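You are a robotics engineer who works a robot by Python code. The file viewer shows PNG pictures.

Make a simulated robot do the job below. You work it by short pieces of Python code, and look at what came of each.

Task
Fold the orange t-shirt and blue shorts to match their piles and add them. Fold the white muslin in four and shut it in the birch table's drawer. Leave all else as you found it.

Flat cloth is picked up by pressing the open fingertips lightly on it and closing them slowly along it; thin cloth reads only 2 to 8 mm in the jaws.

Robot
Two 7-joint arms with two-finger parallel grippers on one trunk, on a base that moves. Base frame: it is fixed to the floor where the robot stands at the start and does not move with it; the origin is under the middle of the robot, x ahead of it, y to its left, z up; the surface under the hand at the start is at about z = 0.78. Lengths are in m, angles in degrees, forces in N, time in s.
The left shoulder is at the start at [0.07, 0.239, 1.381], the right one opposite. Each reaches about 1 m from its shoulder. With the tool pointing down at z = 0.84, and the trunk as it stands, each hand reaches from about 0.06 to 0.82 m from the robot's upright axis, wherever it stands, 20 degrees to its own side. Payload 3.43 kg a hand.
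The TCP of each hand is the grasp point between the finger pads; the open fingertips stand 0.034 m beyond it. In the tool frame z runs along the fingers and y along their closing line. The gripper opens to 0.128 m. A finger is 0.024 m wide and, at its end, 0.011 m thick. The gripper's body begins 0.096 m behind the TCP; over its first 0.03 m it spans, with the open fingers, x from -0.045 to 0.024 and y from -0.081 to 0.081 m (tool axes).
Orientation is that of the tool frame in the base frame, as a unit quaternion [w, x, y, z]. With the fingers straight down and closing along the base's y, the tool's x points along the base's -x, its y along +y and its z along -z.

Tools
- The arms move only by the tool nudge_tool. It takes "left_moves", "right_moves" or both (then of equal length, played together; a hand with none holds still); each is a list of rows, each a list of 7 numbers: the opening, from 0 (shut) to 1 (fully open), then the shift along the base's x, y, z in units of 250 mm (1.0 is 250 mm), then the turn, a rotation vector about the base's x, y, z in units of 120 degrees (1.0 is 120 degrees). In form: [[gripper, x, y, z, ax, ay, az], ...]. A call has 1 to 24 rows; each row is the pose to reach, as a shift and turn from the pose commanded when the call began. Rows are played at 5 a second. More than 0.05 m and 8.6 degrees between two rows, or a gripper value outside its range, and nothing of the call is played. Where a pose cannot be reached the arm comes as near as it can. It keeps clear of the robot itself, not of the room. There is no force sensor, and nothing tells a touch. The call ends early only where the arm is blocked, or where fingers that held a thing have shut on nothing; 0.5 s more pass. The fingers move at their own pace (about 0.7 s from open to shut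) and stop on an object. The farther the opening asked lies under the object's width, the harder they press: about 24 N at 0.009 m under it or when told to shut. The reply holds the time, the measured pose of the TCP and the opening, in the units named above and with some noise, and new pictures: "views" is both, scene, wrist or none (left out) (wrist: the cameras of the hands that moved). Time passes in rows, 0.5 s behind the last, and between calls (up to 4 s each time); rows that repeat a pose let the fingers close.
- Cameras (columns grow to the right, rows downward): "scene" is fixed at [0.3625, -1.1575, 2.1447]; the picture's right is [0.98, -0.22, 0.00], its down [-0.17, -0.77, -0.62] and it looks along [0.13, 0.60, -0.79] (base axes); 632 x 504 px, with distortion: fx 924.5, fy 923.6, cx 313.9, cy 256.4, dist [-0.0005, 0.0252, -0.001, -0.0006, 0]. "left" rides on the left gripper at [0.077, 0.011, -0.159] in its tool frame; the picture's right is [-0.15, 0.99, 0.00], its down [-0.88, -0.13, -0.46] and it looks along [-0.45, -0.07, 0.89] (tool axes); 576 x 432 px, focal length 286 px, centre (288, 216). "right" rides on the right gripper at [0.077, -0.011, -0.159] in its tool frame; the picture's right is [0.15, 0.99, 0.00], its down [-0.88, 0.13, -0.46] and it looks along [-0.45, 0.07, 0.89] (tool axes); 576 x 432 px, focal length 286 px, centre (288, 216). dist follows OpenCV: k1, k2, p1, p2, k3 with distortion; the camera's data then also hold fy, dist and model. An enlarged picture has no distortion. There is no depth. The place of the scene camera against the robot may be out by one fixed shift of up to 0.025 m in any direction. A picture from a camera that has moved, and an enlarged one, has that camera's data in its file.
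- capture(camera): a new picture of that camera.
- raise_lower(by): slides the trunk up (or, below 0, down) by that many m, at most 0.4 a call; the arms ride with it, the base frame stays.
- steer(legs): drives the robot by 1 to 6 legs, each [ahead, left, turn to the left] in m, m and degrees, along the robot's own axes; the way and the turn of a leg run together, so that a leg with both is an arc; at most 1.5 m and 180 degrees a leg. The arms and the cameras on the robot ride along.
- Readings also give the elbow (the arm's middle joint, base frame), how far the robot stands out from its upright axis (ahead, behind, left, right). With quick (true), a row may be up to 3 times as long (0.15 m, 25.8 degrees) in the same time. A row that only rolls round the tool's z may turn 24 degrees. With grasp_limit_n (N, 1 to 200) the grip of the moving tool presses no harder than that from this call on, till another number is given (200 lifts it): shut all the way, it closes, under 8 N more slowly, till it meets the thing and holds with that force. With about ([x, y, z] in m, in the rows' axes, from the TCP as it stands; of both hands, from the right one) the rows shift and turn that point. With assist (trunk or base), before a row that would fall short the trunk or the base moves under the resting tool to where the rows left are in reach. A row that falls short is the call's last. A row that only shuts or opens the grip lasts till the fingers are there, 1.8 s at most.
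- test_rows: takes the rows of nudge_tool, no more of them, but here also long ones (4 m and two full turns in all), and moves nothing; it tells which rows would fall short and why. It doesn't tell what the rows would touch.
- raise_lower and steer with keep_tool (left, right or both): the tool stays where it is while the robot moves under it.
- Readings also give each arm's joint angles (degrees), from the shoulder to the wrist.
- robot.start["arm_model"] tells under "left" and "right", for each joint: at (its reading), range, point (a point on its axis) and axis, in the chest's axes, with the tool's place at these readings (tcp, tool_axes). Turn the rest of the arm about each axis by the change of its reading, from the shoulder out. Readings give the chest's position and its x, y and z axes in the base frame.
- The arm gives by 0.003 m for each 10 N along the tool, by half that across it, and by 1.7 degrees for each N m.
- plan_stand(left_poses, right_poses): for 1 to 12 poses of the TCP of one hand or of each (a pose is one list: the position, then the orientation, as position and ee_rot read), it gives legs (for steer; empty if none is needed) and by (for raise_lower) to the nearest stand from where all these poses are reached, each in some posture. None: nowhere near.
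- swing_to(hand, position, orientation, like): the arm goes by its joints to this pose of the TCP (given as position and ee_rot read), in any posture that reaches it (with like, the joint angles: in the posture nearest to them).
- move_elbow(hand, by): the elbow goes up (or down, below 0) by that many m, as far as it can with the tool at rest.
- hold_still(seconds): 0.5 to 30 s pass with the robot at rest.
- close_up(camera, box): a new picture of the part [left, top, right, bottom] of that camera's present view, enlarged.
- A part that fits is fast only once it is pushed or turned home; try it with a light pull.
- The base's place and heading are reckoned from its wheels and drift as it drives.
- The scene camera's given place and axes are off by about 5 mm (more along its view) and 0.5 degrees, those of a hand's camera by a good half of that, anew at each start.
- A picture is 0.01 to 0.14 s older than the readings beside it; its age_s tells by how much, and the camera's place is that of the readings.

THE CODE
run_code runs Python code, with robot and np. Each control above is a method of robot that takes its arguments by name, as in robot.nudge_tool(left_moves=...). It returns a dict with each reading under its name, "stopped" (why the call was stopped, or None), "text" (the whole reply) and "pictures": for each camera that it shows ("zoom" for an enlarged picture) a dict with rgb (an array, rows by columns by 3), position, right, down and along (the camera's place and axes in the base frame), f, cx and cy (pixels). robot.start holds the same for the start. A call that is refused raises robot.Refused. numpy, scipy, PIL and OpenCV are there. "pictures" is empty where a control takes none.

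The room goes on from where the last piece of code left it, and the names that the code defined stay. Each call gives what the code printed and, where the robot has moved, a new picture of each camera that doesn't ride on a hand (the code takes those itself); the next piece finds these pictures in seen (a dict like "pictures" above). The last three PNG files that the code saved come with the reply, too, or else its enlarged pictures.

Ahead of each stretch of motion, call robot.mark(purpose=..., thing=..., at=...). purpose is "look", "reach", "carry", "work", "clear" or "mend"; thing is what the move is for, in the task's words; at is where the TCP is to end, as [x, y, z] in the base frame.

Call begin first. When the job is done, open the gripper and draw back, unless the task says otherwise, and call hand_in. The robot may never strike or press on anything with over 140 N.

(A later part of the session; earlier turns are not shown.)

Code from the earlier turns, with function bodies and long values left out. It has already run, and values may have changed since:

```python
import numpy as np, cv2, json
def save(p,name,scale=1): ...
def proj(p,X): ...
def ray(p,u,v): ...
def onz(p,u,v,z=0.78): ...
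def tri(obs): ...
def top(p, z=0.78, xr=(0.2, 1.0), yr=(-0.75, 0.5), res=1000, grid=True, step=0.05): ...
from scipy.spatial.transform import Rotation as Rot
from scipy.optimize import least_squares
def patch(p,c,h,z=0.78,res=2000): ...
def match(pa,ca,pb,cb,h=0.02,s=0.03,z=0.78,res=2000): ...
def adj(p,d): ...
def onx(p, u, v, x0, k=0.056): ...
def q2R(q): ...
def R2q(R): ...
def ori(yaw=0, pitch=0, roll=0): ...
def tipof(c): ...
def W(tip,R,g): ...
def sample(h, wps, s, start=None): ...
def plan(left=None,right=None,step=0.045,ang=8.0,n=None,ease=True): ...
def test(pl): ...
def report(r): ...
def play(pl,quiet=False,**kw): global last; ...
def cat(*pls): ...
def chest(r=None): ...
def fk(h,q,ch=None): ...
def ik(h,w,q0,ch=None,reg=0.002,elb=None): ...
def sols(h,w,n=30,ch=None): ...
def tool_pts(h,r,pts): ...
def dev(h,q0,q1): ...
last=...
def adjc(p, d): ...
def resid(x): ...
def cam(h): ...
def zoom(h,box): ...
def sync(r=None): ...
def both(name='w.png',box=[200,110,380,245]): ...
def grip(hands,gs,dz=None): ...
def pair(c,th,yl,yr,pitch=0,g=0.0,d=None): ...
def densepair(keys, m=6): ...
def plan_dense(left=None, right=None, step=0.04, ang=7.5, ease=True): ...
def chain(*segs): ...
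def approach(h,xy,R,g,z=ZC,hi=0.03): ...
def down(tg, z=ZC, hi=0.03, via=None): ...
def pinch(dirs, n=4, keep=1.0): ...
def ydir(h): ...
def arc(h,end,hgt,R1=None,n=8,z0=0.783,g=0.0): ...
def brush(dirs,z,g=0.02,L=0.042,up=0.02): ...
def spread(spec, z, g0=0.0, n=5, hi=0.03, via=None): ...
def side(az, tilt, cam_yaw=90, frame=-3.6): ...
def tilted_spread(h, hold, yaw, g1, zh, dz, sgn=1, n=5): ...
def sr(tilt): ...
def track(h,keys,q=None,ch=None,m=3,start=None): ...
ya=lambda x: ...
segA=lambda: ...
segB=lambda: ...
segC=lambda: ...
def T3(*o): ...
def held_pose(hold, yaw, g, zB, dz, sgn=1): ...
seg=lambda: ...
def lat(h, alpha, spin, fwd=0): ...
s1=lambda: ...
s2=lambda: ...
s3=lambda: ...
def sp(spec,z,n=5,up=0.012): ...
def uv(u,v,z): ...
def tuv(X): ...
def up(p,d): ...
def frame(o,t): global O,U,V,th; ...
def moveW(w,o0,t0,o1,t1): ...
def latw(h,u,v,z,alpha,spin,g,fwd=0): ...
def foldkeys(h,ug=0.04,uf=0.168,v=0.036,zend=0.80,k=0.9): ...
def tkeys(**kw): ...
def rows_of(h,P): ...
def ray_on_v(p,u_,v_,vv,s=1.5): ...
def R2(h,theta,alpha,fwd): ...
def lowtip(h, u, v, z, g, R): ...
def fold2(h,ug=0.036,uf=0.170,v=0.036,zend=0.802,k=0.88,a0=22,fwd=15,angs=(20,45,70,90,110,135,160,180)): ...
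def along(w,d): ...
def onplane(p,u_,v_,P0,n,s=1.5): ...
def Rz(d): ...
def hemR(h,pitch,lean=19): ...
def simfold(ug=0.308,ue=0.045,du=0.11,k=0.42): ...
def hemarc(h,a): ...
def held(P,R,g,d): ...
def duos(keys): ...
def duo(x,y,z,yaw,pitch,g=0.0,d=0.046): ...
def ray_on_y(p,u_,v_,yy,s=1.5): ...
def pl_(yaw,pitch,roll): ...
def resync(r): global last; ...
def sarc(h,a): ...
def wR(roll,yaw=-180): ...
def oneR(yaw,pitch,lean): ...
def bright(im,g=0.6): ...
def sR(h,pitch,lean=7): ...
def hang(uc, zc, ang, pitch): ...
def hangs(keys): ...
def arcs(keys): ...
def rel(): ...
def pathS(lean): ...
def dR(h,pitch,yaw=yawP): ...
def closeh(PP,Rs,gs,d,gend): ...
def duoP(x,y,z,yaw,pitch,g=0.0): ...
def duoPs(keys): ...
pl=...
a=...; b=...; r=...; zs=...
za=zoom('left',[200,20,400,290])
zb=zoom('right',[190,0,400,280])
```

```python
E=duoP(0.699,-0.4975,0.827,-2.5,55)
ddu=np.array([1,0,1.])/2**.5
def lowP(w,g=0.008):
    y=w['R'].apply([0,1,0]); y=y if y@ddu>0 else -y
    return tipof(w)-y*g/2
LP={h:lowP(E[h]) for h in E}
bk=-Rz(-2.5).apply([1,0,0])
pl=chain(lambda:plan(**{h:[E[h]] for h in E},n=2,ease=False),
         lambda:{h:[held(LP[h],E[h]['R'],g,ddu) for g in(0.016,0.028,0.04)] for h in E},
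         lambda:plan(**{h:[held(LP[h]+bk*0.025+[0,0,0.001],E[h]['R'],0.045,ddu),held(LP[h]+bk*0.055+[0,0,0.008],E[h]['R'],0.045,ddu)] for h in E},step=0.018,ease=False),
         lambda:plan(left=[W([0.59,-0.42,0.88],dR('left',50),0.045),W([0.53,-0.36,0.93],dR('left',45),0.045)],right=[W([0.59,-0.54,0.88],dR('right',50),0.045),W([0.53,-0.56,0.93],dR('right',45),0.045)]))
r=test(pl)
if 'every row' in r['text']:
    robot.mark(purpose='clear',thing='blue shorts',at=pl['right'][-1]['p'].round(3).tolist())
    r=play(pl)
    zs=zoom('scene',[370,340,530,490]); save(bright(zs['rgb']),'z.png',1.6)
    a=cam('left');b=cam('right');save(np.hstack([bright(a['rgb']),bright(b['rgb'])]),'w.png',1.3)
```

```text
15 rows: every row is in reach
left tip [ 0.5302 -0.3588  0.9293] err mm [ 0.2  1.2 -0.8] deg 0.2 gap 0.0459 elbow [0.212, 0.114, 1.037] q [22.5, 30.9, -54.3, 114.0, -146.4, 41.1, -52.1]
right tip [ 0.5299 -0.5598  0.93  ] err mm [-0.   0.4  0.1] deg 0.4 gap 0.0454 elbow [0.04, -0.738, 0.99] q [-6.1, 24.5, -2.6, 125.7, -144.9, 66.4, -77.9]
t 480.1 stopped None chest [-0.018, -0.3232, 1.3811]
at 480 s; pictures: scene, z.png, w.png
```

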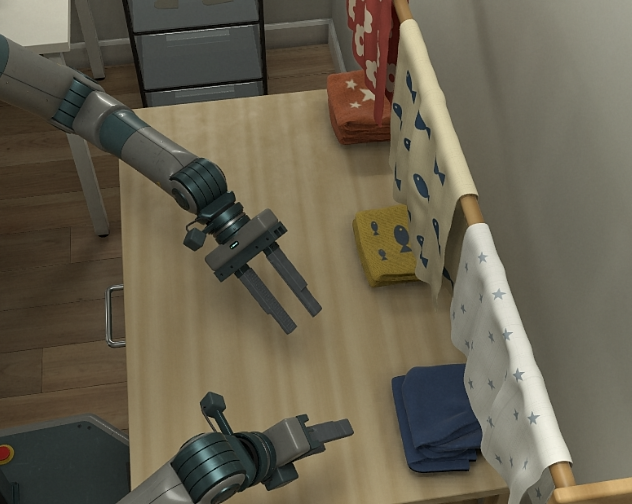

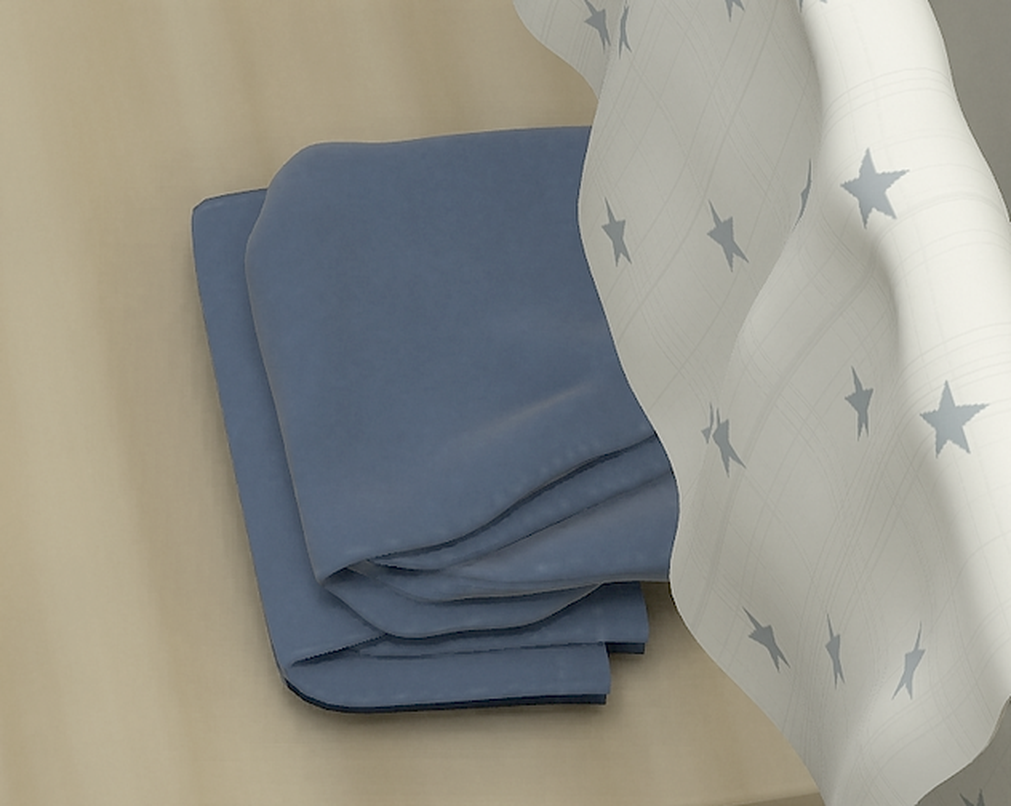

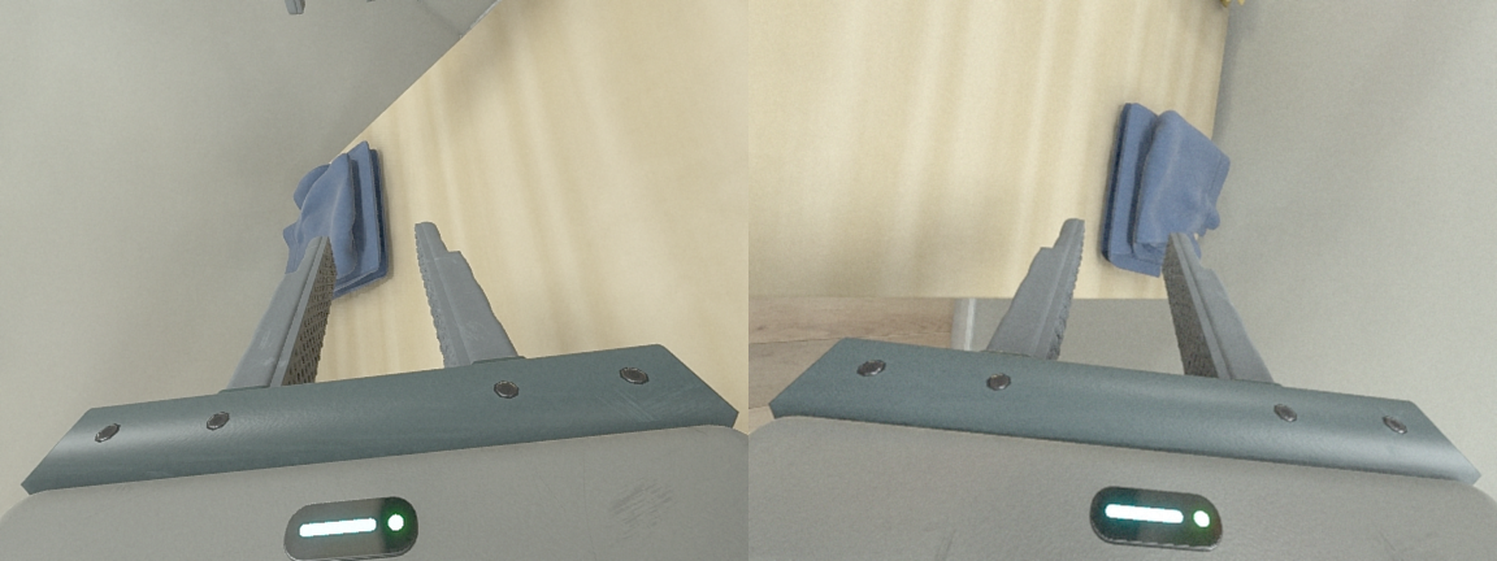

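```python
za=zoom('left',[190,90,330,240]); zb=zoom('right',[250,65,400,225])
save(np.hstack([bright(za['rgb'],0.5),bright(zb['rgb'],0.5)]),'w.png',1.5)
s=cam('scene')
save(np.hstack([bright(top(p_,z_,(0.62,0.88),(-0.63,-0.37),2200,step=0.025)) for p_,z_ in((zs,0.803),(zs,0.825),(b,0.825))]),'t.png')
```

```text
at 480 s; pictures: w.png, t.png
```

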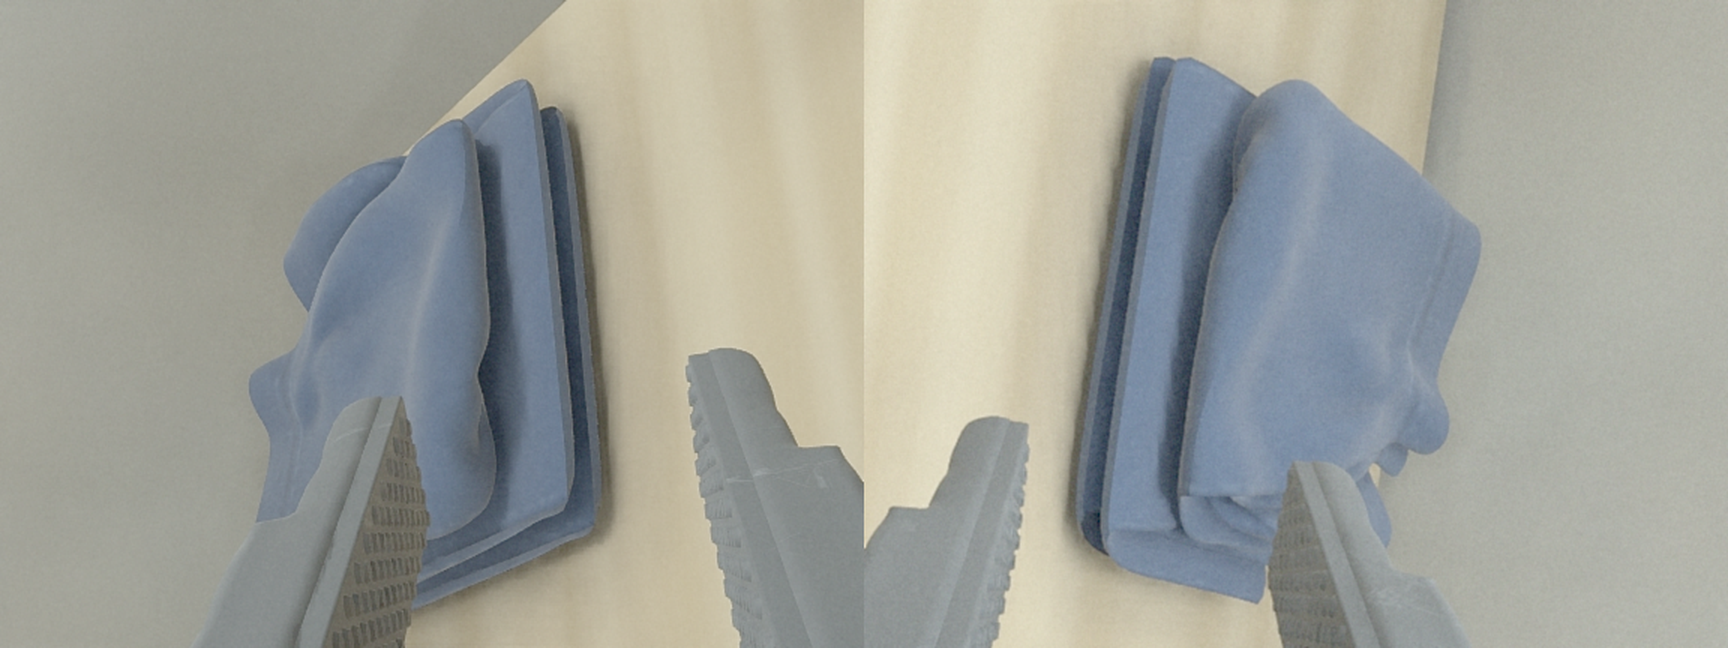

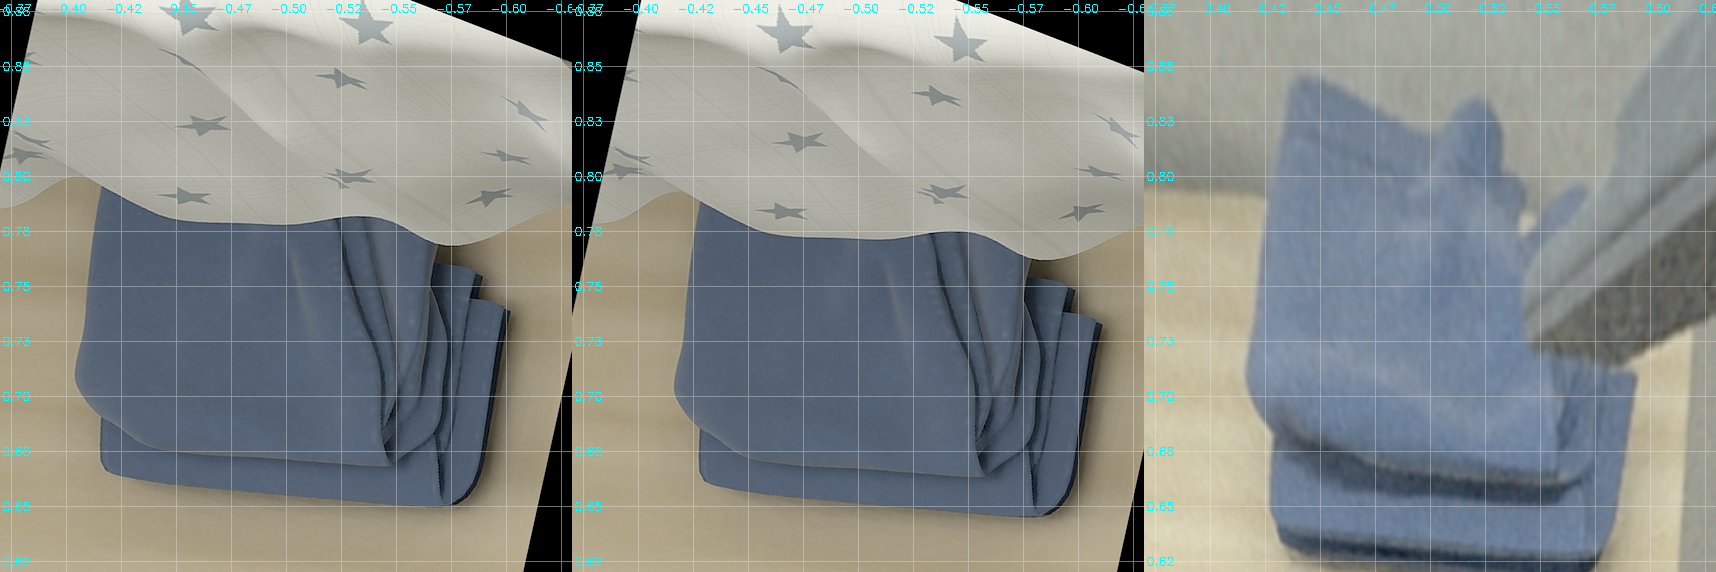

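```python
zm=zoom('scene',[400,200,632,504]); save(bright(zm['rgb'],0.8),'z.png',1.9)
print(zm['rgb'].shape)
print(last['text'])
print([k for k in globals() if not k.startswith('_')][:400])
```

```text
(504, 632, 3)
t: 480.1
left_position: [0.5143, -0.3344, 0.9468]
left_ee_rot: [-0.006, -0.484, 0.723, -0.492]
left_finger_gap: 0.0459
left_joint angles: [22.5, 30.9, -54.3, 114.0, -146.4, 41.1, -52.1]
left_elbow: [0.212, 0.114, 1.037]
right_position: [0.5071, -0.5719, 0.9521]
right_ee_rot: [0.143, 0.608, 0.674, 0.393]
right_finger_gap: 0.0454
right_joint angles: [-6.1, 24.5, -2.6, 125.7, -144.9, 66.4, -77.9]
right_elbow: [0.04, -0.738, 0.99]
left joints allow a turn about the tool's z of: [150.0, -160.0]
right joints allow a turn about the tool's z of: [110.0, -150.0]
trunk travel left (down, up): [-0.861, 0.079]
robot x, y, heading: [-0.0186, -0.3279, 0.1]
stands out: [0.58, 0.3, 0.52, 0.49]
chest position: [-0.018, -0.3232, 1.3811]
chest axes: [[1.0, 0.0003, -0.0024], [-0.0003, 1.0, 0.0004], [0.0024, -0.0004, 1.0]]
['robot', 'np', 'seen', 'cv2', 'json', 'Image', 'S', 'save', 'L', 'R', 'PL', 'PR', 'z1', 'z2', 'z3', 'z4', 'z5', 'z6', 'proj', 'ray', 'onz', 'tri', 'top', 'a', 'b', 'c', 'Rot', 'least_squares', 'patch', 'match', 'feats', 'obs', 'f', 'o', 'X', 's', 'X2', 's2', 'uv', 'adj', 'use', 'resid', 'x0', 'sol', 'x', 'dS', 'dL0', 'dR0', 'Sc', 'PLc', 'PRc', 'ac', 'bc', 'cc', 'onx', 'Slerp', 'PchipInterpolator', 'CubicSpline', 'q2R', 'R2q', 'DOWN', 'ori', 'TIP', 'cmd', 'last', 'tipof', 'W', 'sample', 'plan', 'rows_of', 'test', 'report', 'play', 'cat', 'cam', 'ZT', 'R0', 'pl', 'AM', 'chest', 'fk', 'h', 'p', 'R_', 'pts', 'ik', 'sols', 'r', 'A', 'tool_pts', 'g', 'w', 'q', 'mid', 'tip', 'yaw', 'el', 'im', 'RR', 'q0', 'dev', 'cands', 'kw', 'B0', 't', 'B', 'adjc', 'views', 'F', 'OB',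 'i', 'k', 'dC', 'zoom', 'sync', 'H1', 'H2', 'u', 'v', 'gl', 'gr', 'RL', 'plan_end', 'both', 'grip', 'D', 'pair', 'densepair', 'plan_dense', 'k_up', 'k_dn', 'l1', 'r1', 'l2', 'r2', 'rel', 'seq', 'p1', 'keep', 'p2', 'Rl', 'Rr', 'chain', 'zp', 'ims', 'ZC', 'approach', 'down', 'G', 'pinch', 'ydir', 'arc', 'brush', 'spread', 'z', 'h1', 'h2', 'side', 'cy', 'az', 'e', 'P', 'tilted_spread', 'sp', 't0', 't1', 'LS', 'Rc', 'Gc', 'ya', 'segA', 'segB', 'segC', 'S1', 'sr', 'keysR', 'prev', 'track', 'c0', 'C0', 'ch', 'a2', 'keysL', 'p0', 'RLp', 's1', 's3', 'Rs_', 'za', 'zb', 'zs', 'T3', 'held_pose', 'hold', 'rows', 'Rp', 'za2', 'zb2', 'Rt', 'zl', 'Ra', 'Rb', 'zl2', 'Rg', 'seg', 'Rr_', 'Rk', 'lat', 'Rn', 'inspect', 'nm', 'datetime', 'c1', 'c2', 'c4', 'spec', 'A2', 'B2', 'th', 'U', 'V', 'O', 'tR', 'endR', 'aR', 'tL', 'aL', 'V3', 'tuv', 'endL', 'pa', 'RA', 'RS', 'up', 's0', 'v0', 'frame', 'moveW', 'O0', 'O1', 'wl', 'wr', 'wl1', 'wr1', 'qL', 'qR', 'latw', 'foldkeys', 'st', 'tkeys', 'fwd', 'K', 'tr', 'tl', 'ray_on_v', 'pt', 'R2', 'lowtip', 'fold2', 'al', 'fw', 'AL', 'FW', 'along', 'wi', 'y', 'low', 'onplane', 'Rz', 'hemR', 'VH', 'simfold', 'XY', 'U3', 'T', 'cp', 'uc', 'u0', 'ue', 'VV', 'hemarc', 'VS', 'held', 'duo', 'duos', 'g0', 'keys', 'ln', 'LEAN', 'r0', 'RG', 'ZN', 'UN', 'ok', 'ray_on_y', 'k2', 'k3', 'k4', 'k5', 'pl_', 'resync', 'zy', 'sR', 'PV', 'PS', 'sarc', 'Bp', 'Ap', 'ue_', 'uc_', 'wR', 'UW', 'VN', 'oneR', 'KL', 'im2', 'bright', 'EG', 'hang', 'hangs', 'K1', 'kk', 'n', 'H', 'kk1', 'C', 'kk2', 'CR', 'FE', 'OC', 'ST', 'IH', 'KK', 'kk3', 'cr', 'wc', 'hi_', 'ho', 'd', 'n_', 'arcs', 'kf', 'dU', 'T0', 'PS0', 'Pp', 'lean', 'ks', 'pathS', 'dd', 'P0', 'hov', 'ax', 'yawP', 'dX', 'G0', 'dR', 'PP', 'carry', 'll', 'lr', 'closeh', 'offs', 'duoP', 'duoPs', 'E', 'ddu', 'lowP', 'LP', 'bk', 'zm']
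at 480 s; pictures: z.png
```

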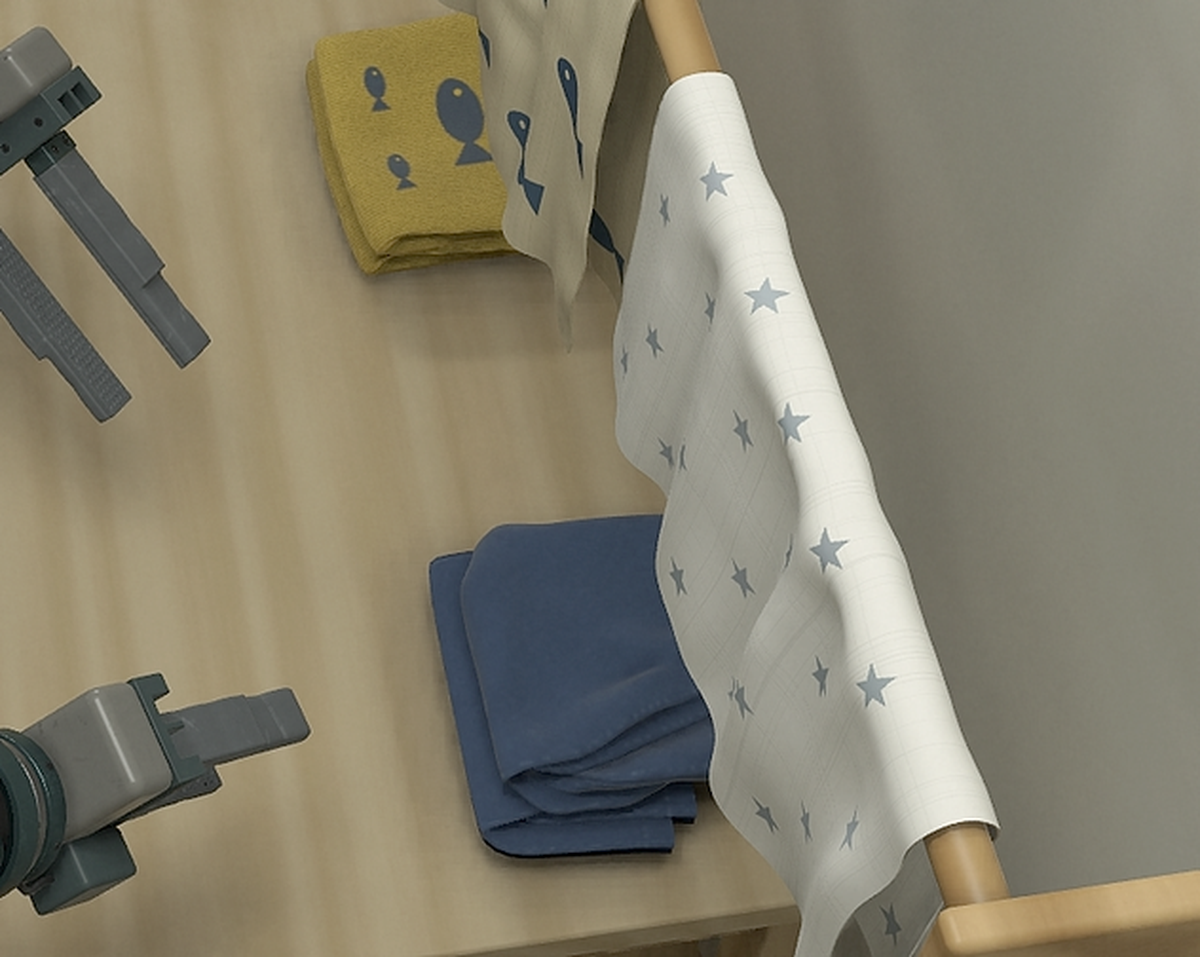

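```python
def mR(h,pitch,lean,yaw=-3.5):
    s=1 if h=='left' else -1
    return Rz(yaw)*Rot.from_rotvec([0,-np.radians(pitch),0])*ori(s*90,0,-s*lean)
for ll,lr in((40,0),(40,-15),(30,10)):
    KL=[W([0.50,-0.42,1.0],mR('left',70,ll),0.04),W([0.50,-0.50,1.10],mR('left',100,ll),0.04),W([0.62,-0.58,1.08],mR('left',130,ll),0.04),W([0.65,-0.60,1.15],mR('left',135,ll),0.04)]
    KR=[W([0.50,-0.65,1.0],mR('right',70,(lr+24)/2),0.04),W([0.48,-0.76,1.10],mR('right',100,lr),0.04),W([0.61,-0.83,1.08],mR('right',130,lr),0.04),W([0.64,-0.83,1.15],mR('right',135,lr),0.04)]
    print(ll,lr); tkeys(left=KL,right=KR); track('left',KL); track('right',KR)
```

```text
40 0
every row is in reach
l [ 0.5  -0.42  1.  ] [  -1.    8.  -35.  121. -163.   42.  -87.] 0.0 elb [ 0.06 -0.04  0.95] wr [ 0.32 -0.23  1.07] d 0.44
l [ 0.5 -0.5  1.1] [  -2.   -2.  -39.  115. -163.   18. -115.] 0.0 elb [ 0.06 -0.12  0.95] wr [ 0.31 -0.31  1.06] d 0.47
l [ 0.62 -0.58  1.08] [  26.   -5.  -54.   64. -163.  -35. -117.] 0.0 elb [ 0.25 -0.15  1.01] wr [ 0.47 -0.4   0.95] d 0.68
l [ 0.65 -0.6   1.15] [  33.   -8.  -54.   63. -163.  -34. -117.] 0.0 elb [ 0.29 -0.17  1.04] wr [ 0.51 -0.42  1.  ] d 0.69
r [ 0.5  -0.65  1.  ] [ -23.   22.    9.  133. -154.   39.  -87.] 0.0 elb [-0.08 -0.73  1.01] wr [ 0.25 -0.69  1.09] d 0.38
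r [ 0.48 -0.76  1.1 ] [ -29.   19.   19.  126. -154.    1.  -90.] 0.0 elb [-0.12 -0.71  1.02] wr [ 0.21 -0.74  1.05] d 0.41
r [ 0.61 -0.83  1.08] [   1.   25.    5.   76. -162.  -51.  -81.] 0.0 elb [ 0.09 -0.74  1.  ] wr [ 0.4  -0.82  0.91] d 0.65
r [ 0.64 -0.83  1.15] [   6.   26.    5.   78. -161.  -48.  -82.] 0.0 elb [ 0.12 -0.75  1.  ] wr [ 0.45 -0.82  0.96] d 0.64
40 -15
every row is in reach
l [ 0.5  -0.42  1.  ] [  -1.    8.  -35.  121. -163.   42.  -87.] 0.0 elb [ 0.06 -0.04  0.95] wr [ 0.32 -0.23  1.07] d 0.44
l [ 0.5 -0.5  1.1] [  -2.   -2.  -39.  115. -163.   18. -115.] 0.0 elb [ 0.06 -0.12  0.95] wr [ 0.31 -0.31  1.06] d 0.47
l [ 0.62 -0.58  1.08] [  26.   -5.  -54.   64. -163.  -35. -117.] 0.0 elb [ 0.25 -0.15  1.01] wr [ 0.47 -0.4   0.95] d 0.68
l [ 0.65 -0.6   1.15] [  33.   -8.  -54.   63. -163.  -34. -117.] 0.0 elb [ 0.29 -0.17  1.04] wr [ 0.51 -0.42  1.  ] d 0.69
r [ 0.5  -0.65  1.  ] [ -21.   11.   11.  135. -163.   45.  -90.] 0.0 elb [-0.07 -0.65  0.98] wr [ 0.25 -0.66  1.09] d 0.36
r [ 0.48 -0.76  1.1 ] [ -21.   -2.   23.  130. -163.   10.  -97.] 0.0 elb [-0.08 -0.56  0.97] wr [ 0.23 -0.67  1.05] d 0.39
r [ 0.61 -0.83  1.08] [   2.   11.   15.   82. -163.  -42.  -87.] 0.0 elb [ 0.1  -0.65  0.96] wr [ 0.41 -0.75  0.91] d 0.62
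r [ 0.64 -0.83  1.15] [   8.   11.   15.   84. -163.  -39.  -88.] 0.0 elb [ 0.14 -0.65  0.97] wr [ 0.46 -0.75  0.97] d 0.62
30 10
left hand would fall short: row 1, 2, 3, 4 (row 1: the arm would meet the robot's body; short by 0.023 m and 7.0 degrees; another posture of the arm reaches the last pose; with assist the robot looks for a place from which the rows are in reach)
l [ 0.5  -0.42  1.  ] [ -17.  -21.  -17.  123. -163.   49. -122.] 0.0 elb [-0.04 -0.24  0.99] wr [ 0.29 -0.27  1.08] d 0.43
l [ 0.5 -0.5  1.1] [ -12.  -14.  -34.  114. -160.   14. -132.] 0.0 elb [-0.01 -0.2   0.97] wr [ 0.28 -0.35  1.06] d 0.48
l [ 0.62 -0.58  1.08] [  22.  -12.  -48.   59. -163.  -42. -123.] 0.0 elb [ 0.22 -0.2   1.01] wr [ 0.45 -0.43  0.93] d 0.70
l [ 0.65 -0.6   1.15] [  28.  -15.  -47.   57. -163.  -41. -124.] 0.0 elb [ 0.26 -0.21  1.03] wr [ 0.49 -0.46  0.98] d 0.70
r [ 0.5  -0.65  1.  ] [ -24.   27.   10.  130. -144.   35.  -90.] 0.0 elb [-0.08 -0.76  1.02] wr [ 0.25 -0.71  1.09] d 0.39
r [ 0.48 -0.76  1.1 ] [ -34.   34.   15.  122. -143.   -9.  -92.] 0.0 elb [-0.12 -0.81  1.08] wr [ 0.22 -0.79  1.05] d 0.43
r [ 0.61 -0.83  1.08] [   2.   35.   -6.   70. -157.  -58.  -80.] 0.0 elb [ 0.09 -0.81  1.03] wr [ 0.4  -0.86  0.91] d 0.67
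r [ 0.64 -0.83  1.15] [   7.   36.   -5.   73. -157.  -56.  -80.] 0.0 elb [ 0.13 -0.81  1.04] wr [ 0.45 -0.87  0.96] d 0.66
at 480 s; pictures: scene
```

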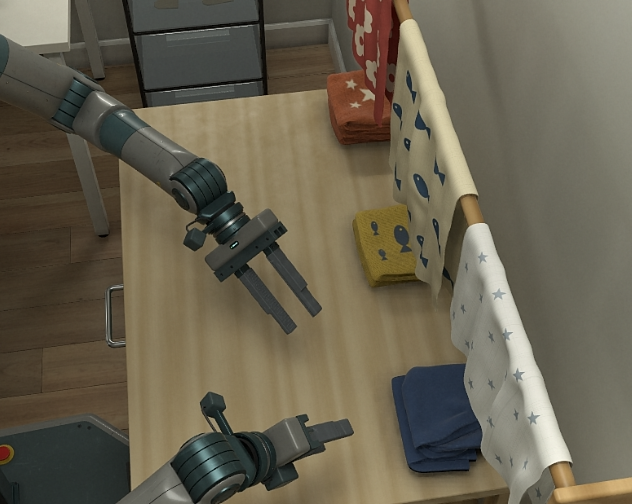

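```python
KL=[W([0.515,-0.42,1.0],mR('left',72,43),0.04),W([0.50,-0.48,1.09],mR('left',105,43),0.04)]
KR=[W([0.51,-0.65,1.0],mR('right',72,13),0.04),W([0.49,-0.75,1.09],mR('right',105,0),0.04)]
pl=plan(left=KL,right=KR); r=test(pl)
if 'every row' in r['text']:
    robot.mark(purpose='reach',thing='white muslin',at=pl['right'][-1]['p'].round(3).tolist())
    r=play(pl)
    a=cam('left');b=cam('right');s=cam('scene')
    save(np.hstack([np.rot90(a['rgb'],-1),np.rot90(b['rgb'],1)]),'w.png',1.8)
```

```text
10 rows: every row is in reach
left tip [ 0.5006 -0.4785  1.0896] err mm [ 0.7  1.5 -0.5] deg 0.2 gap 0.04 elbow [0.089, -0.05, 0.955] q [2.2, 7.4, -43.2, 113.5, -161.2, 8.9, -111.3]
right tip [ 0.4901 -0.7491  1.0897] err mm [ 0.1  0.9 -0.1] deg 0.4 gap 0.0394 elbow [-0.109, -0.715, 1.012] q [-27.7, 19.9, 13.9, 121.9, -138.0, -8.4, -108.5]
t 483.4 stopped None chest [-0.0196, -0.3241, 1.3808]
at 483 s; pictures: scene, w.png
```

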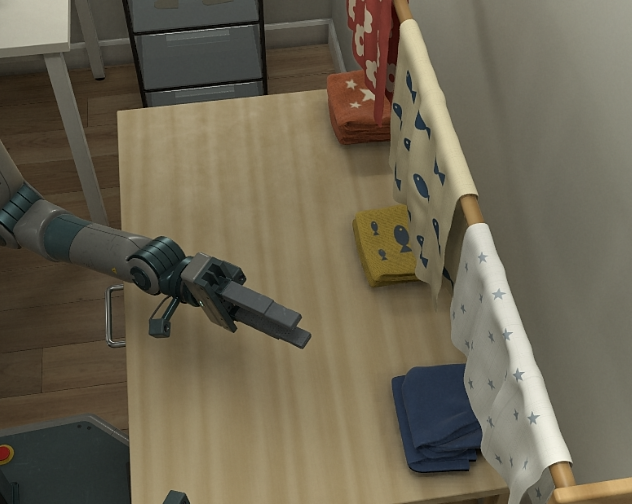

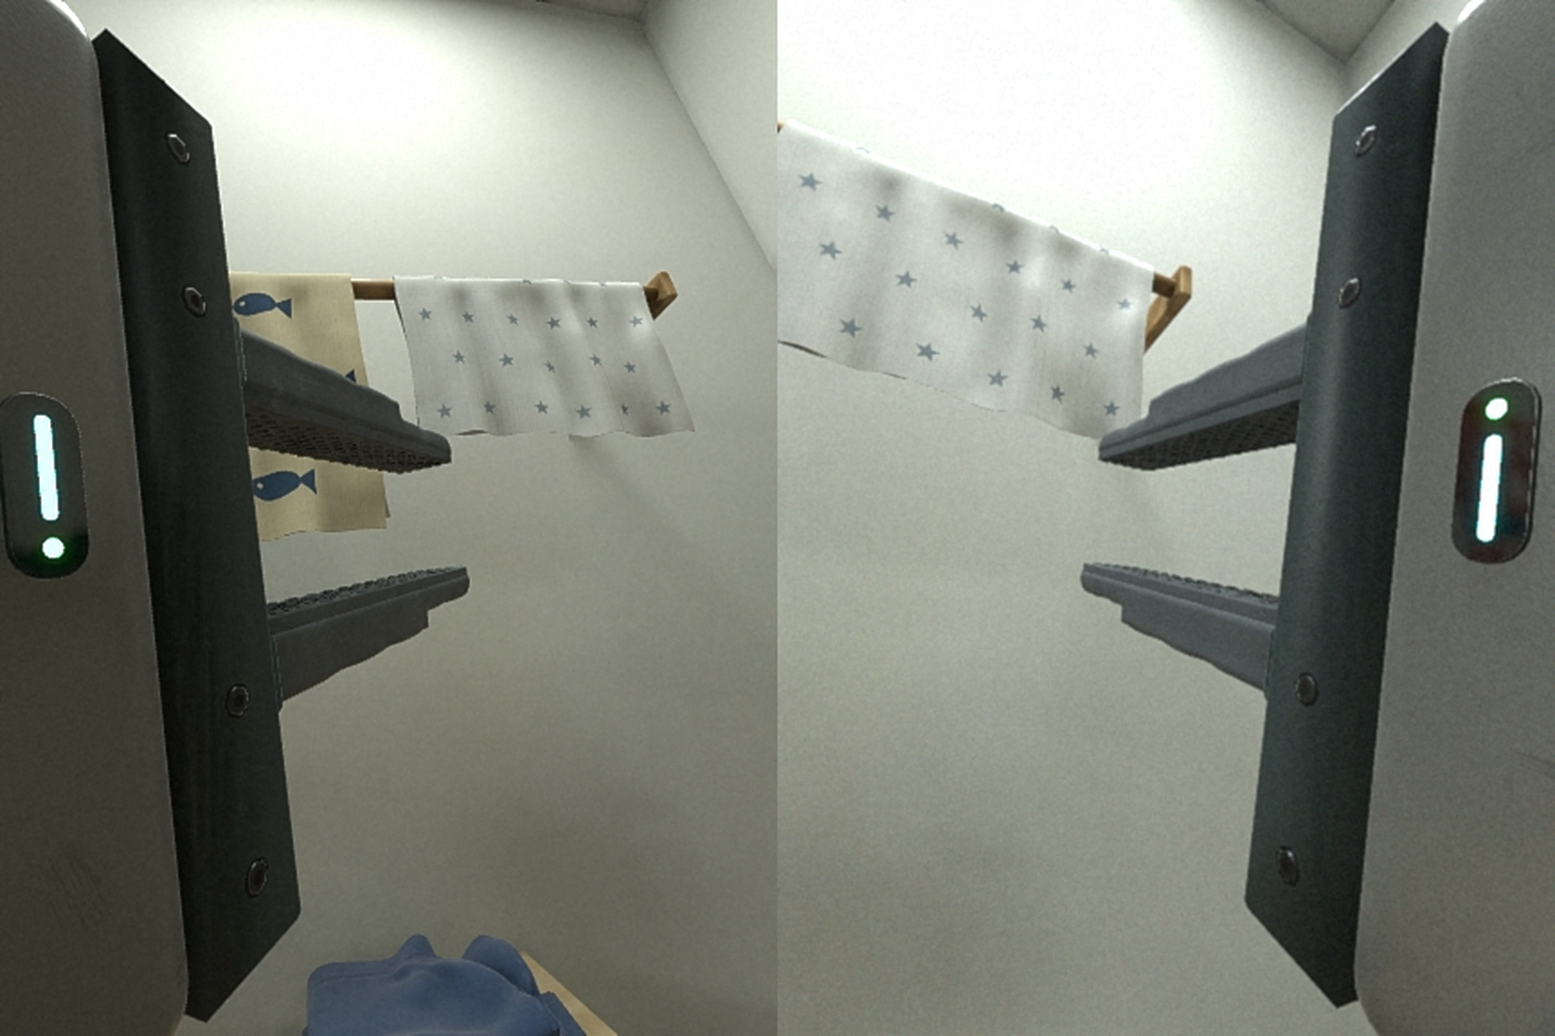

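```python
za=zoom('left',[130,30,290,230]); zb=zoom('right',[300,0,530,240])
ra=np.rot90(za['rgb'],-1); rb=np.rot90(zb['rgb'],1)
save(ra,'a.png',2); save(rb,'b.png',2)
print(ra.shape, za['f'],za['cx'],za['cy'])
def front(p,x0=0.66,yr=(-0.95,-0.5),zr=(1.1,1.45),res=2000,step=0.025):
    ys=np.arange(yr[1],yr[0],-1/res); zs_=np.arange(zr[1],zr[0],-1/res)
    Y,Z=np.meshgrid(ys,zs_); P=np.stack([x0+0.056*(Y.ravel()+0.7),Y.ravel(),Z.ravel()],1)
    m=proj(p,P).reshape(Y.shape+(2,)).astype(np.float32)
    im=cv2.remap(p['rgb'],m[...,0],m[...,1],cv2.INTER_CUBIC); ov=im.copy()
    for z in np.arange(np.ceil(zr[0]/step)*step,zr[1],step):
        r_=int(round((zr[1]-z)*res)); cv2.line(ov,(0,r_),(im.shape[1],r_),(255,0,0),1); cv2.putText(im,'%.3f'%z,(2,r_+4),0,0.4,(255,0,0),1);cv2.putText(ov,'%.3f'%z,(2,r_+4),0,0.4,(255,0,0),1)
    for y in np.arange(np.ceil(yr[0]/step)*step,yr[1],step):
        c=int(round((yr[1]-y)*res)); cv2.line(ov,(c,0),(c,im.shape[0]),(255,0,0),1); cv2.putText(im,'%.3f'%y,(c-20,12),0,0.35,(255,0,0),1); cv2.putText(ov,'%.3f'%y,(c-20,12),0,0.35,(255,0,0),1)
    return cv2.addWeighted(im,0.8,ov,0.2,0)
save(np.hstack([front(a,0.645),front(b,0.645)]),'f.png')
```

```text
(576, 432, 3) 617.8 456.5 401.8
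at 483 s; pictures: a.png, b.png, f.png
```

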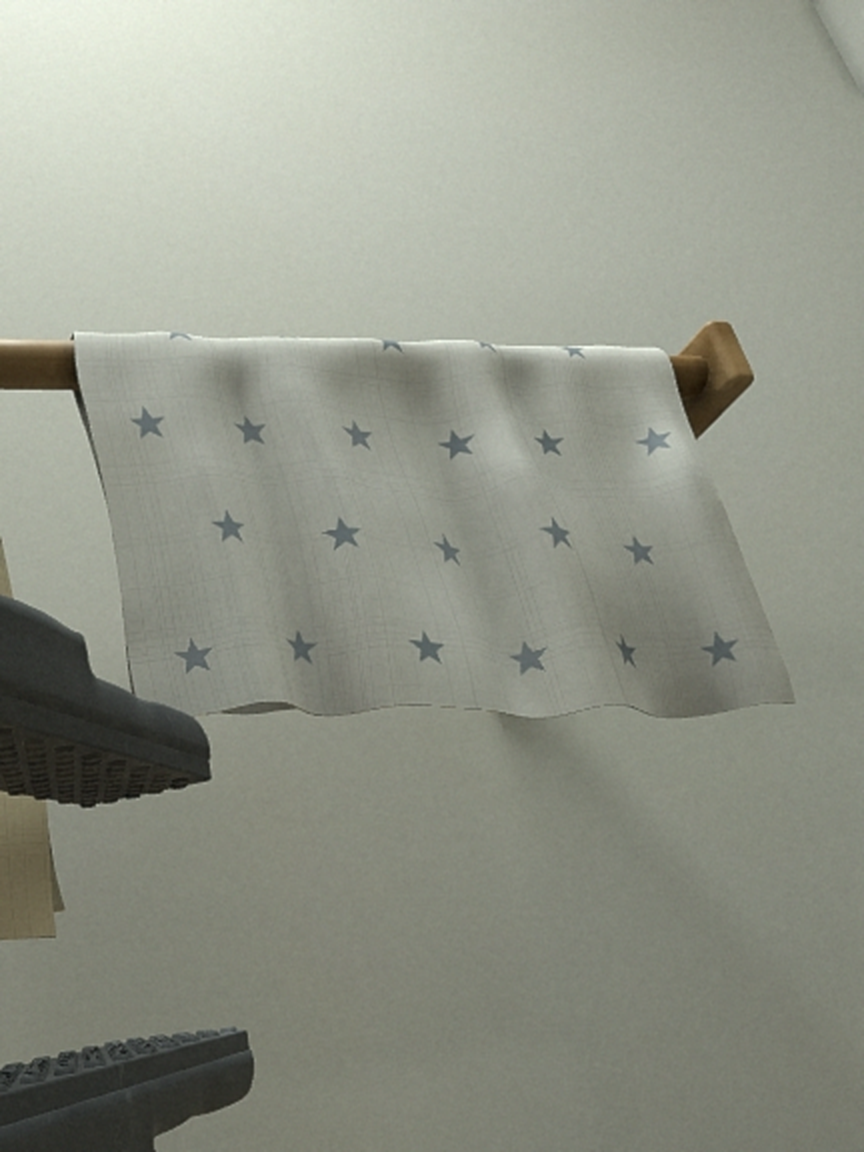

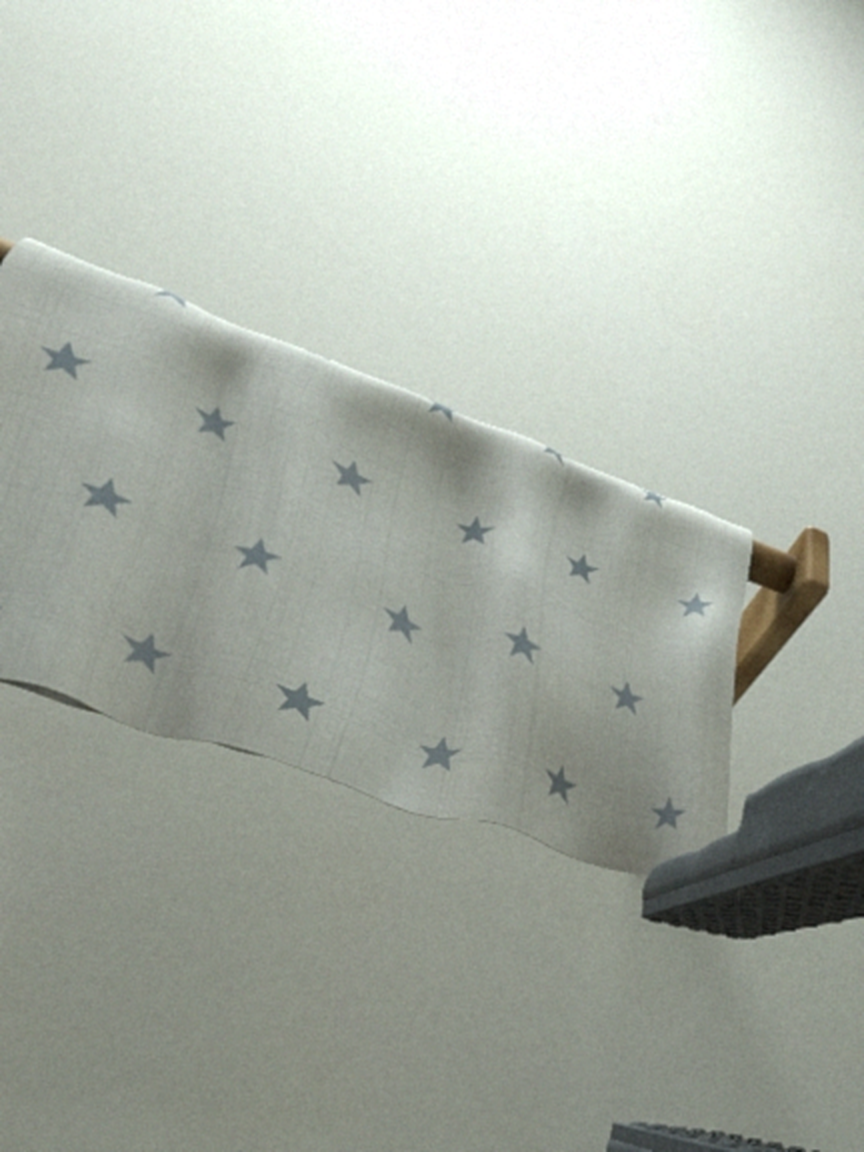

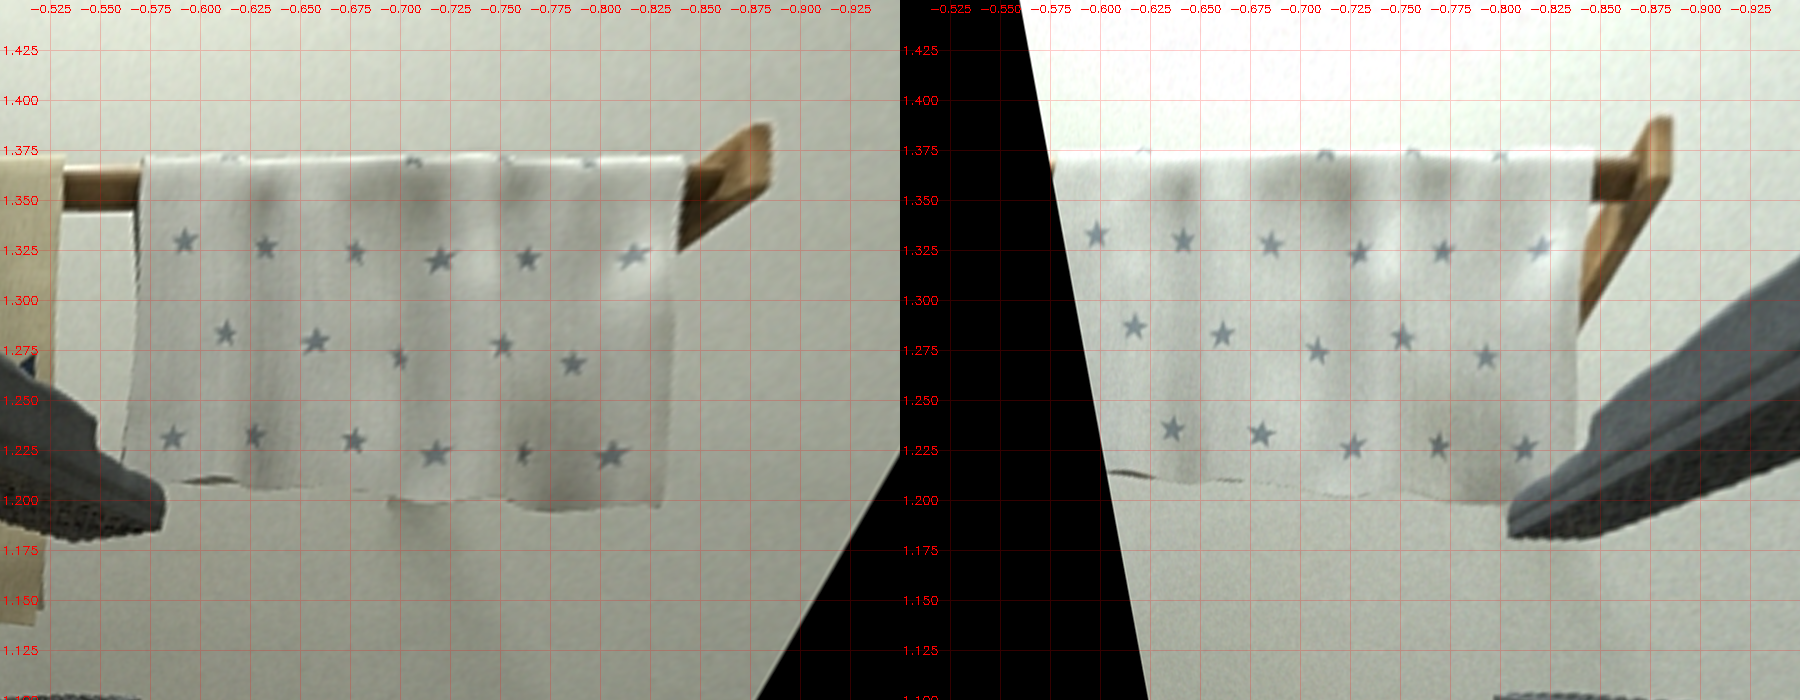

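```python
def LA(c,r,p=None,s=2): return (p or za,r/s,431-c/s,1)
def RB(c,r,p=None,s=2): return (p or zb,575-r/s,c/s,1)
print('row1')
for l,r_ in(((147,423),(65,360)),((250,430),(214,424)),((357,436),(351,477)),((456,444),(475,531)),((549,443),(582,568)),((653,441),(695,605))): T3(LA(*l),RB(*r_))
print('row2')
for l,r_ in(((228,526),(105,496)),((341,534),(257,555)),((447,550),(402,623)),((555,533),(522,644)),((639,551),(626,697))): T3(LA(*l),RB(*r_))
print('row3')
for l,r_ in(((301,647),(146,651)),((427,648),(299,701)),((528,658),(440,754)),((626,652),(560,783)),((720,649),(668,814))): T3(LA(*l),RB(*r_))
print('with scene')
T3(LA(147,423),RB(65,360),(zm,664,209,1.9))
T3(LA(228,526),RB(105,496),(zm,653,340,1.9))
T3(LA(193,656),(zm,625,360,1.9))
T3(LA(653,441),RB(695,605),(zm,850,830,1.9))
T3(LA(574,350),RB(654,497),(zm,876,686,1.9))
T3(LA(180,335),RB(172,297),(zm,715,180,1.9))
for x in(0.635,0.645,0.655,0.665): print(x,onx(za,703/2,431-794/2,x).round(4))
```

```text
row1
[ 0.6597 -0.5973  1.3388] [0.0016 0.0016]
[ 0.6605 -0.6413  1.3382] [0.0014 0.0014]
[ 0.6565 -0.6865  1.3349] [0.0019 0.0019]
[ 0.6558 -0.7326  1.3326] [0.0018 0.0018]
[ 0.6505 -0.775   1.3307] [0.0019 0.0019]
[ 0.6431 -0.8229  1.3281] [0.0021 0.0021]
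row2
[ 0.656  -0.6166  1.2899] [0.0017 0.0017]
[ 0.6527 -0.6615  1.2851] [0.002 0.002]
[ 0.6569 -0.7108  1.2814] [0.0018 0.0018]
[ 0.6429 -0.7515  1.2797] [0.0019 0.0019]
[ 0.6475 -0.796   1.2755] [0.0021 0.0021]
row3
[ 0.6612 -0.6358  1.2417] [0.0019 0.0019]
[ 0.6511 -0.6812  1.2339] [0.0018 0.0018]
[ 0.6552 -0.729   1.2314] [0.002 0.002]
[ 0.6509 -0.7727  1.2308] [0.0023 0.0023]
[ 0.647  -0.8162  1.2288] [0.0021 0.0021]
with scene
[ 0.6623 -0.5975  1.3412] [0.0021 0.0018 0.0007]
[ 0.6585 -0.6171  1.2917] [0.0019 0.0019 0.0006]
[ 0.6637 -0.5912  1.2387] [0.0013 0.0013]
[ 0.6466 -0.825   1.3313] [0.0027 0.0022 0.0014]
[ 0.6513 -0.8062  1.3831] [0.0034 0.002  0.0022]
[ 0.6644 -0.6226  1.3879] [0.0029 0.0025 0.0013]
0.635 [ 0.5921 -0.7662  1.1718]
0.645 [ 0.6014 -0.7789  1.1767]
0.655 [ 0.6107 -0.7917  1.1816]
0.665 [ 0.62   -0.8045  1.1866]
at 483 s; pictures: none, as the robot has not moved
```

```python
def fitrail(obs,x0=(0.672,0.056,1.372,0.012)):
    def res(q):
        c=np.array([q[0],-0.7,q[2]]); d=np.array([q[1],1,0]); d/=np.linalg.norm(d); out=[]
        for p,u,v,s_ in obs:
            o=np.array(p['position']); rr=ray(p,u/s_,v/s_); rr=rr[1] if isinstance(rr,tuple) else rr
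            n=np.cross(rr,d); n/=np.linalg.norm(n); out.append(abs((c-o)@n)-q[3])
        return np.array(out)
    so=least_squares(res,x0); print(so.x.round(4),(so.fun*1000).round(1)); return so.x
ob=[LA(35,341),LA(35,389),RB(770,547),RB(765,586),(zm,655,40,1.9),(zm,708,35,1.9),(zm,935,875,1.9),(zm,1000,862,1.9),LA(685,356)]
RQ=fitrail(ob)
def railc(y,q=None):
    q=RQ if q is None else q; return np.array([q[0]+q[1]*(y+0.7),y,q[2]])
for pit,ll,lr in((50,38,5),(60,38,5),(40,35,10),(70,40,0)):
    K={}
    for h,y,le in(('left',-0.612,ll),('right',-0.818,lr)):
        R=mR(h,pit,le); ax=mR(h,pit,0).apply([0,0,1]); c=railc(y)
        K[h]=[W(c+[-0.15,0.06,-0.08],mR(h,85,le),0.05),W(c-ax*0.07,R,0.055),W(c+ax*0.012,R,0.055),W(c-ax*0.04,R,0),W(c+[-0.13,0.0,0.10],R,0)]
    print(pit,ll,lr); tkeys(**K)
    if pit in(50,60):
        for h in K: track(h,K[h])
```

```text
[0.6688 0.0652 1.3797 0.0084] [-0.7  1.   1.8 -1.9  0.9 -0.3 -0.   1.2 -2. ]
50 38 5
left hand would fall short: row 1, 2, 3, 4, 5 (row 1: the arm would meet the robot's body; short by 0.151 m and 13.0 degrees; another posture of the arm reaches the last pose; with assist the robot looks for a place from which the rows are in reach)
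right hand would fall short: row 1, 2 (row 1: joint 4 at its end (1 is at the shoulder); short by 0.077 m and 7.0 degrees; another posture of the arm reaches the last pose; with assist the robot looks for a place from which the rows are in reach)
l [ 0.52 -0.55  1.3 ] [  17.  -22.  -30.  126. -163.   67. -103.] 5.9 elb [ 0.19 -0.26  1.02] wr [ 0.37 -0.33  1.3 ] d 0.41
l [ 0.62 -0.61  1.42] [ 103.    1.  -77.   93. -121.   61.  -10.] 0.08 elb [ 0.46 -0.1   1.48] wr [ 0.47 -0.43  1.56] d 0.58
l [ 0.68 -0.61  1.37] [  98.    1.  -80.   84. -122.   53.  -17.] 0.0 elb [ 0.47 -0.11  1.44] wr [ 0.53 -0.44  1.51] d 0.61
l [ 0.64 -0.61  1.41] [ 101.    1.  -79.   90. -122.   58.  -12.] 0.0 elb [ 0.47 -0.11  1.47] wr [ 0.49 -0.43  1.54] d 0.59
l [ 0.54 -0.61  1.48] [ 109.    0.  -73.  100. -117.   68.   -2.] 0.0 elb [ 0.45 -0.11  1.53] wr [ 0.39 -0.44  1.62] d 0.55
r [ 0.51 -0.76  1.3 ] [  -5.   39.   35.  143. -135.   59.  -76.] 2.42 elb [ 0.04 -0.85  1.06] wr [ 0.26 -0.79  1.32] d 0.32
r [ 0.61 -0.81  1.42] [  62.   59.   -8.  111. -115.  105.  -64.] 0.0 elb [ 0.26 -0.93  1.31] wr [ 0.4  -0.83  1.6 ] d 0.49
r [ 0.67 -0.82  1.37] [  58.   56.  -11.  105. -121.   97.  -69.] 0.0 elb [ 0.27 -0.91  1.28] wr [ 0.46 -0.83  1.54] d 0.52
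r [ 0.63 -0.82  1.41] [  60.   58.   -9.  109. -117.  102.  -66.] 0.0 elb [ 0.26 -0.92  1.3 ] wr [ 0.42 -0.83  1.58] d 0.50
r [ 0.53 -0.82  1.48] [  70.   63.   -5.  115. -105.  114.  -60.] 0.0 elb [ 0.24 -0.94  1.35] wr [ 0.32 -0.83  1.65] d 0.47
60 38 5
left hand would fall short: row 1, 2, 3, 4, 5 (row 1: the arm would meet the robot's body; short by 0.151 m and 13.0 degrees; another posture of the arm reaches the last pose; with assist the robot looks for a place from which the rows are in reach)
right hand would fall short: row 1, 2 (row 1: joint 4 at its end (1 is at the shoulder); short by 0.077 m and 7.0 degrees; another posture of the arm reaches the last pose; with assist the robot looks for a place from which the rows are in reach)
l [ 0.52 -0.55  1.3 ] [  17.  -22.  -30.  126. -163.   67. -103.] 5.9 elb [ 0.19 -0.26  1.02] wr [ 0.37 -0.33  1.3 ] d 0.41
l [ 0.61 -0.61  1.41] [ 112.    3.  -93.  100. -133.   51.    8.] 1.42 elb [ 0.44 -0.09  1.54] wr [ 0.44 -0.43  1.52] d 0.54
l [ 0.68 -0.61  1.37] [ 107.    2.  -97.   90. -134.   43.    2.] 0.0 elb [ 0.46 -0.1   1.5 ] wr [ 0.51 -0.44  1.48] d 0.59
l [ 0.64 -0.61  1.4 ] [ 110.    3.  -95.   97. -134.   48.    6.] 0.0 elb [ 0.45 -0.1   1.53] wr [ 0.47 -0.43  1.51] d 0.56
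l [ 0.54 -0.61  1.48] [ 120.    2.  -88.  105. -126.   58.   10.] 0.0 elb [ 0.42 -0.1   1.6 ] wr [ 0.37 -0.43  1.59] d 0.52
r [ 0.51 -0.76  1.3 ] [  -5.   39.   35.  143. -135.   59.  -76.] 2.42 elb [ 0.04 -0.85  1.06] wr [ 0.26 -0.79  1.32] d 0.32
r [ 0.6  -0.81  1.41] [  47.   64.    1.  120. -117.   91.  -62.] 0.0 elb [ 0.21 -0.95  1.28] wr [ 0.37 -0.82  1.55] d 0.45
r [ 0.67 -0.82  1.37] [  48.   58.   -5.  112. -124.   85.  -67.] 0.0 elb [ 0.24 -0.92  1.25] wr [ 0.44 -0.83  1.51] d 0.49
r [ 0.63 -0.82  1.4 ] [  47.   62.   -1.  117. -120.   89.  -64.] 0.0 elb [ 0.22 -0.94  1.27] wr [ 0.39 -0.83  1.53] d 0.46
r [ 0.53 -0.82  1.48] [  56.   69.    4.  122. -106.   99.  -59.] 0.0 elb [ 0.19 -0.96  1.32] wr [ 0.3  -0.83  1.61] d 0.43
40 35 10
left hand would fall short: row 1, 2, 3, 4, 5 (row 1: the arm would meet the robot's body; short by 0.16 m and 15.0 degrees; another posture of the arm reaches the last pose; with assist the robot looks for a place from which the rows are in reach)
right hand would fall short: row 1 (row 1: joint 4 at its end (1 is at the shoulder); short by 0.051 m and 5.0 degrees; another posture of the arm reaches the last pose; with assist the robot looks for a place from which the rows are in reach)
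70 40 0
left hand would fall short: row 1, 2, 3, 4, 5 (row 1: the arm would meet the robot's body; short by 0.149 m and 13.0 degrees; another posture of the arm reaches the last pose; with assist the robot looks for a place from which the rows are in reach)
right hand would fall short: row 1, 2 (row 1: joint 4 at its end (1 is at the shoulder); short by 0.09 m and 8.0 degrees; another posture of the arm reaches the last pose; with assist the robot looks for a place from which the rows are in reach)
at 483 s; pictures: scene
```

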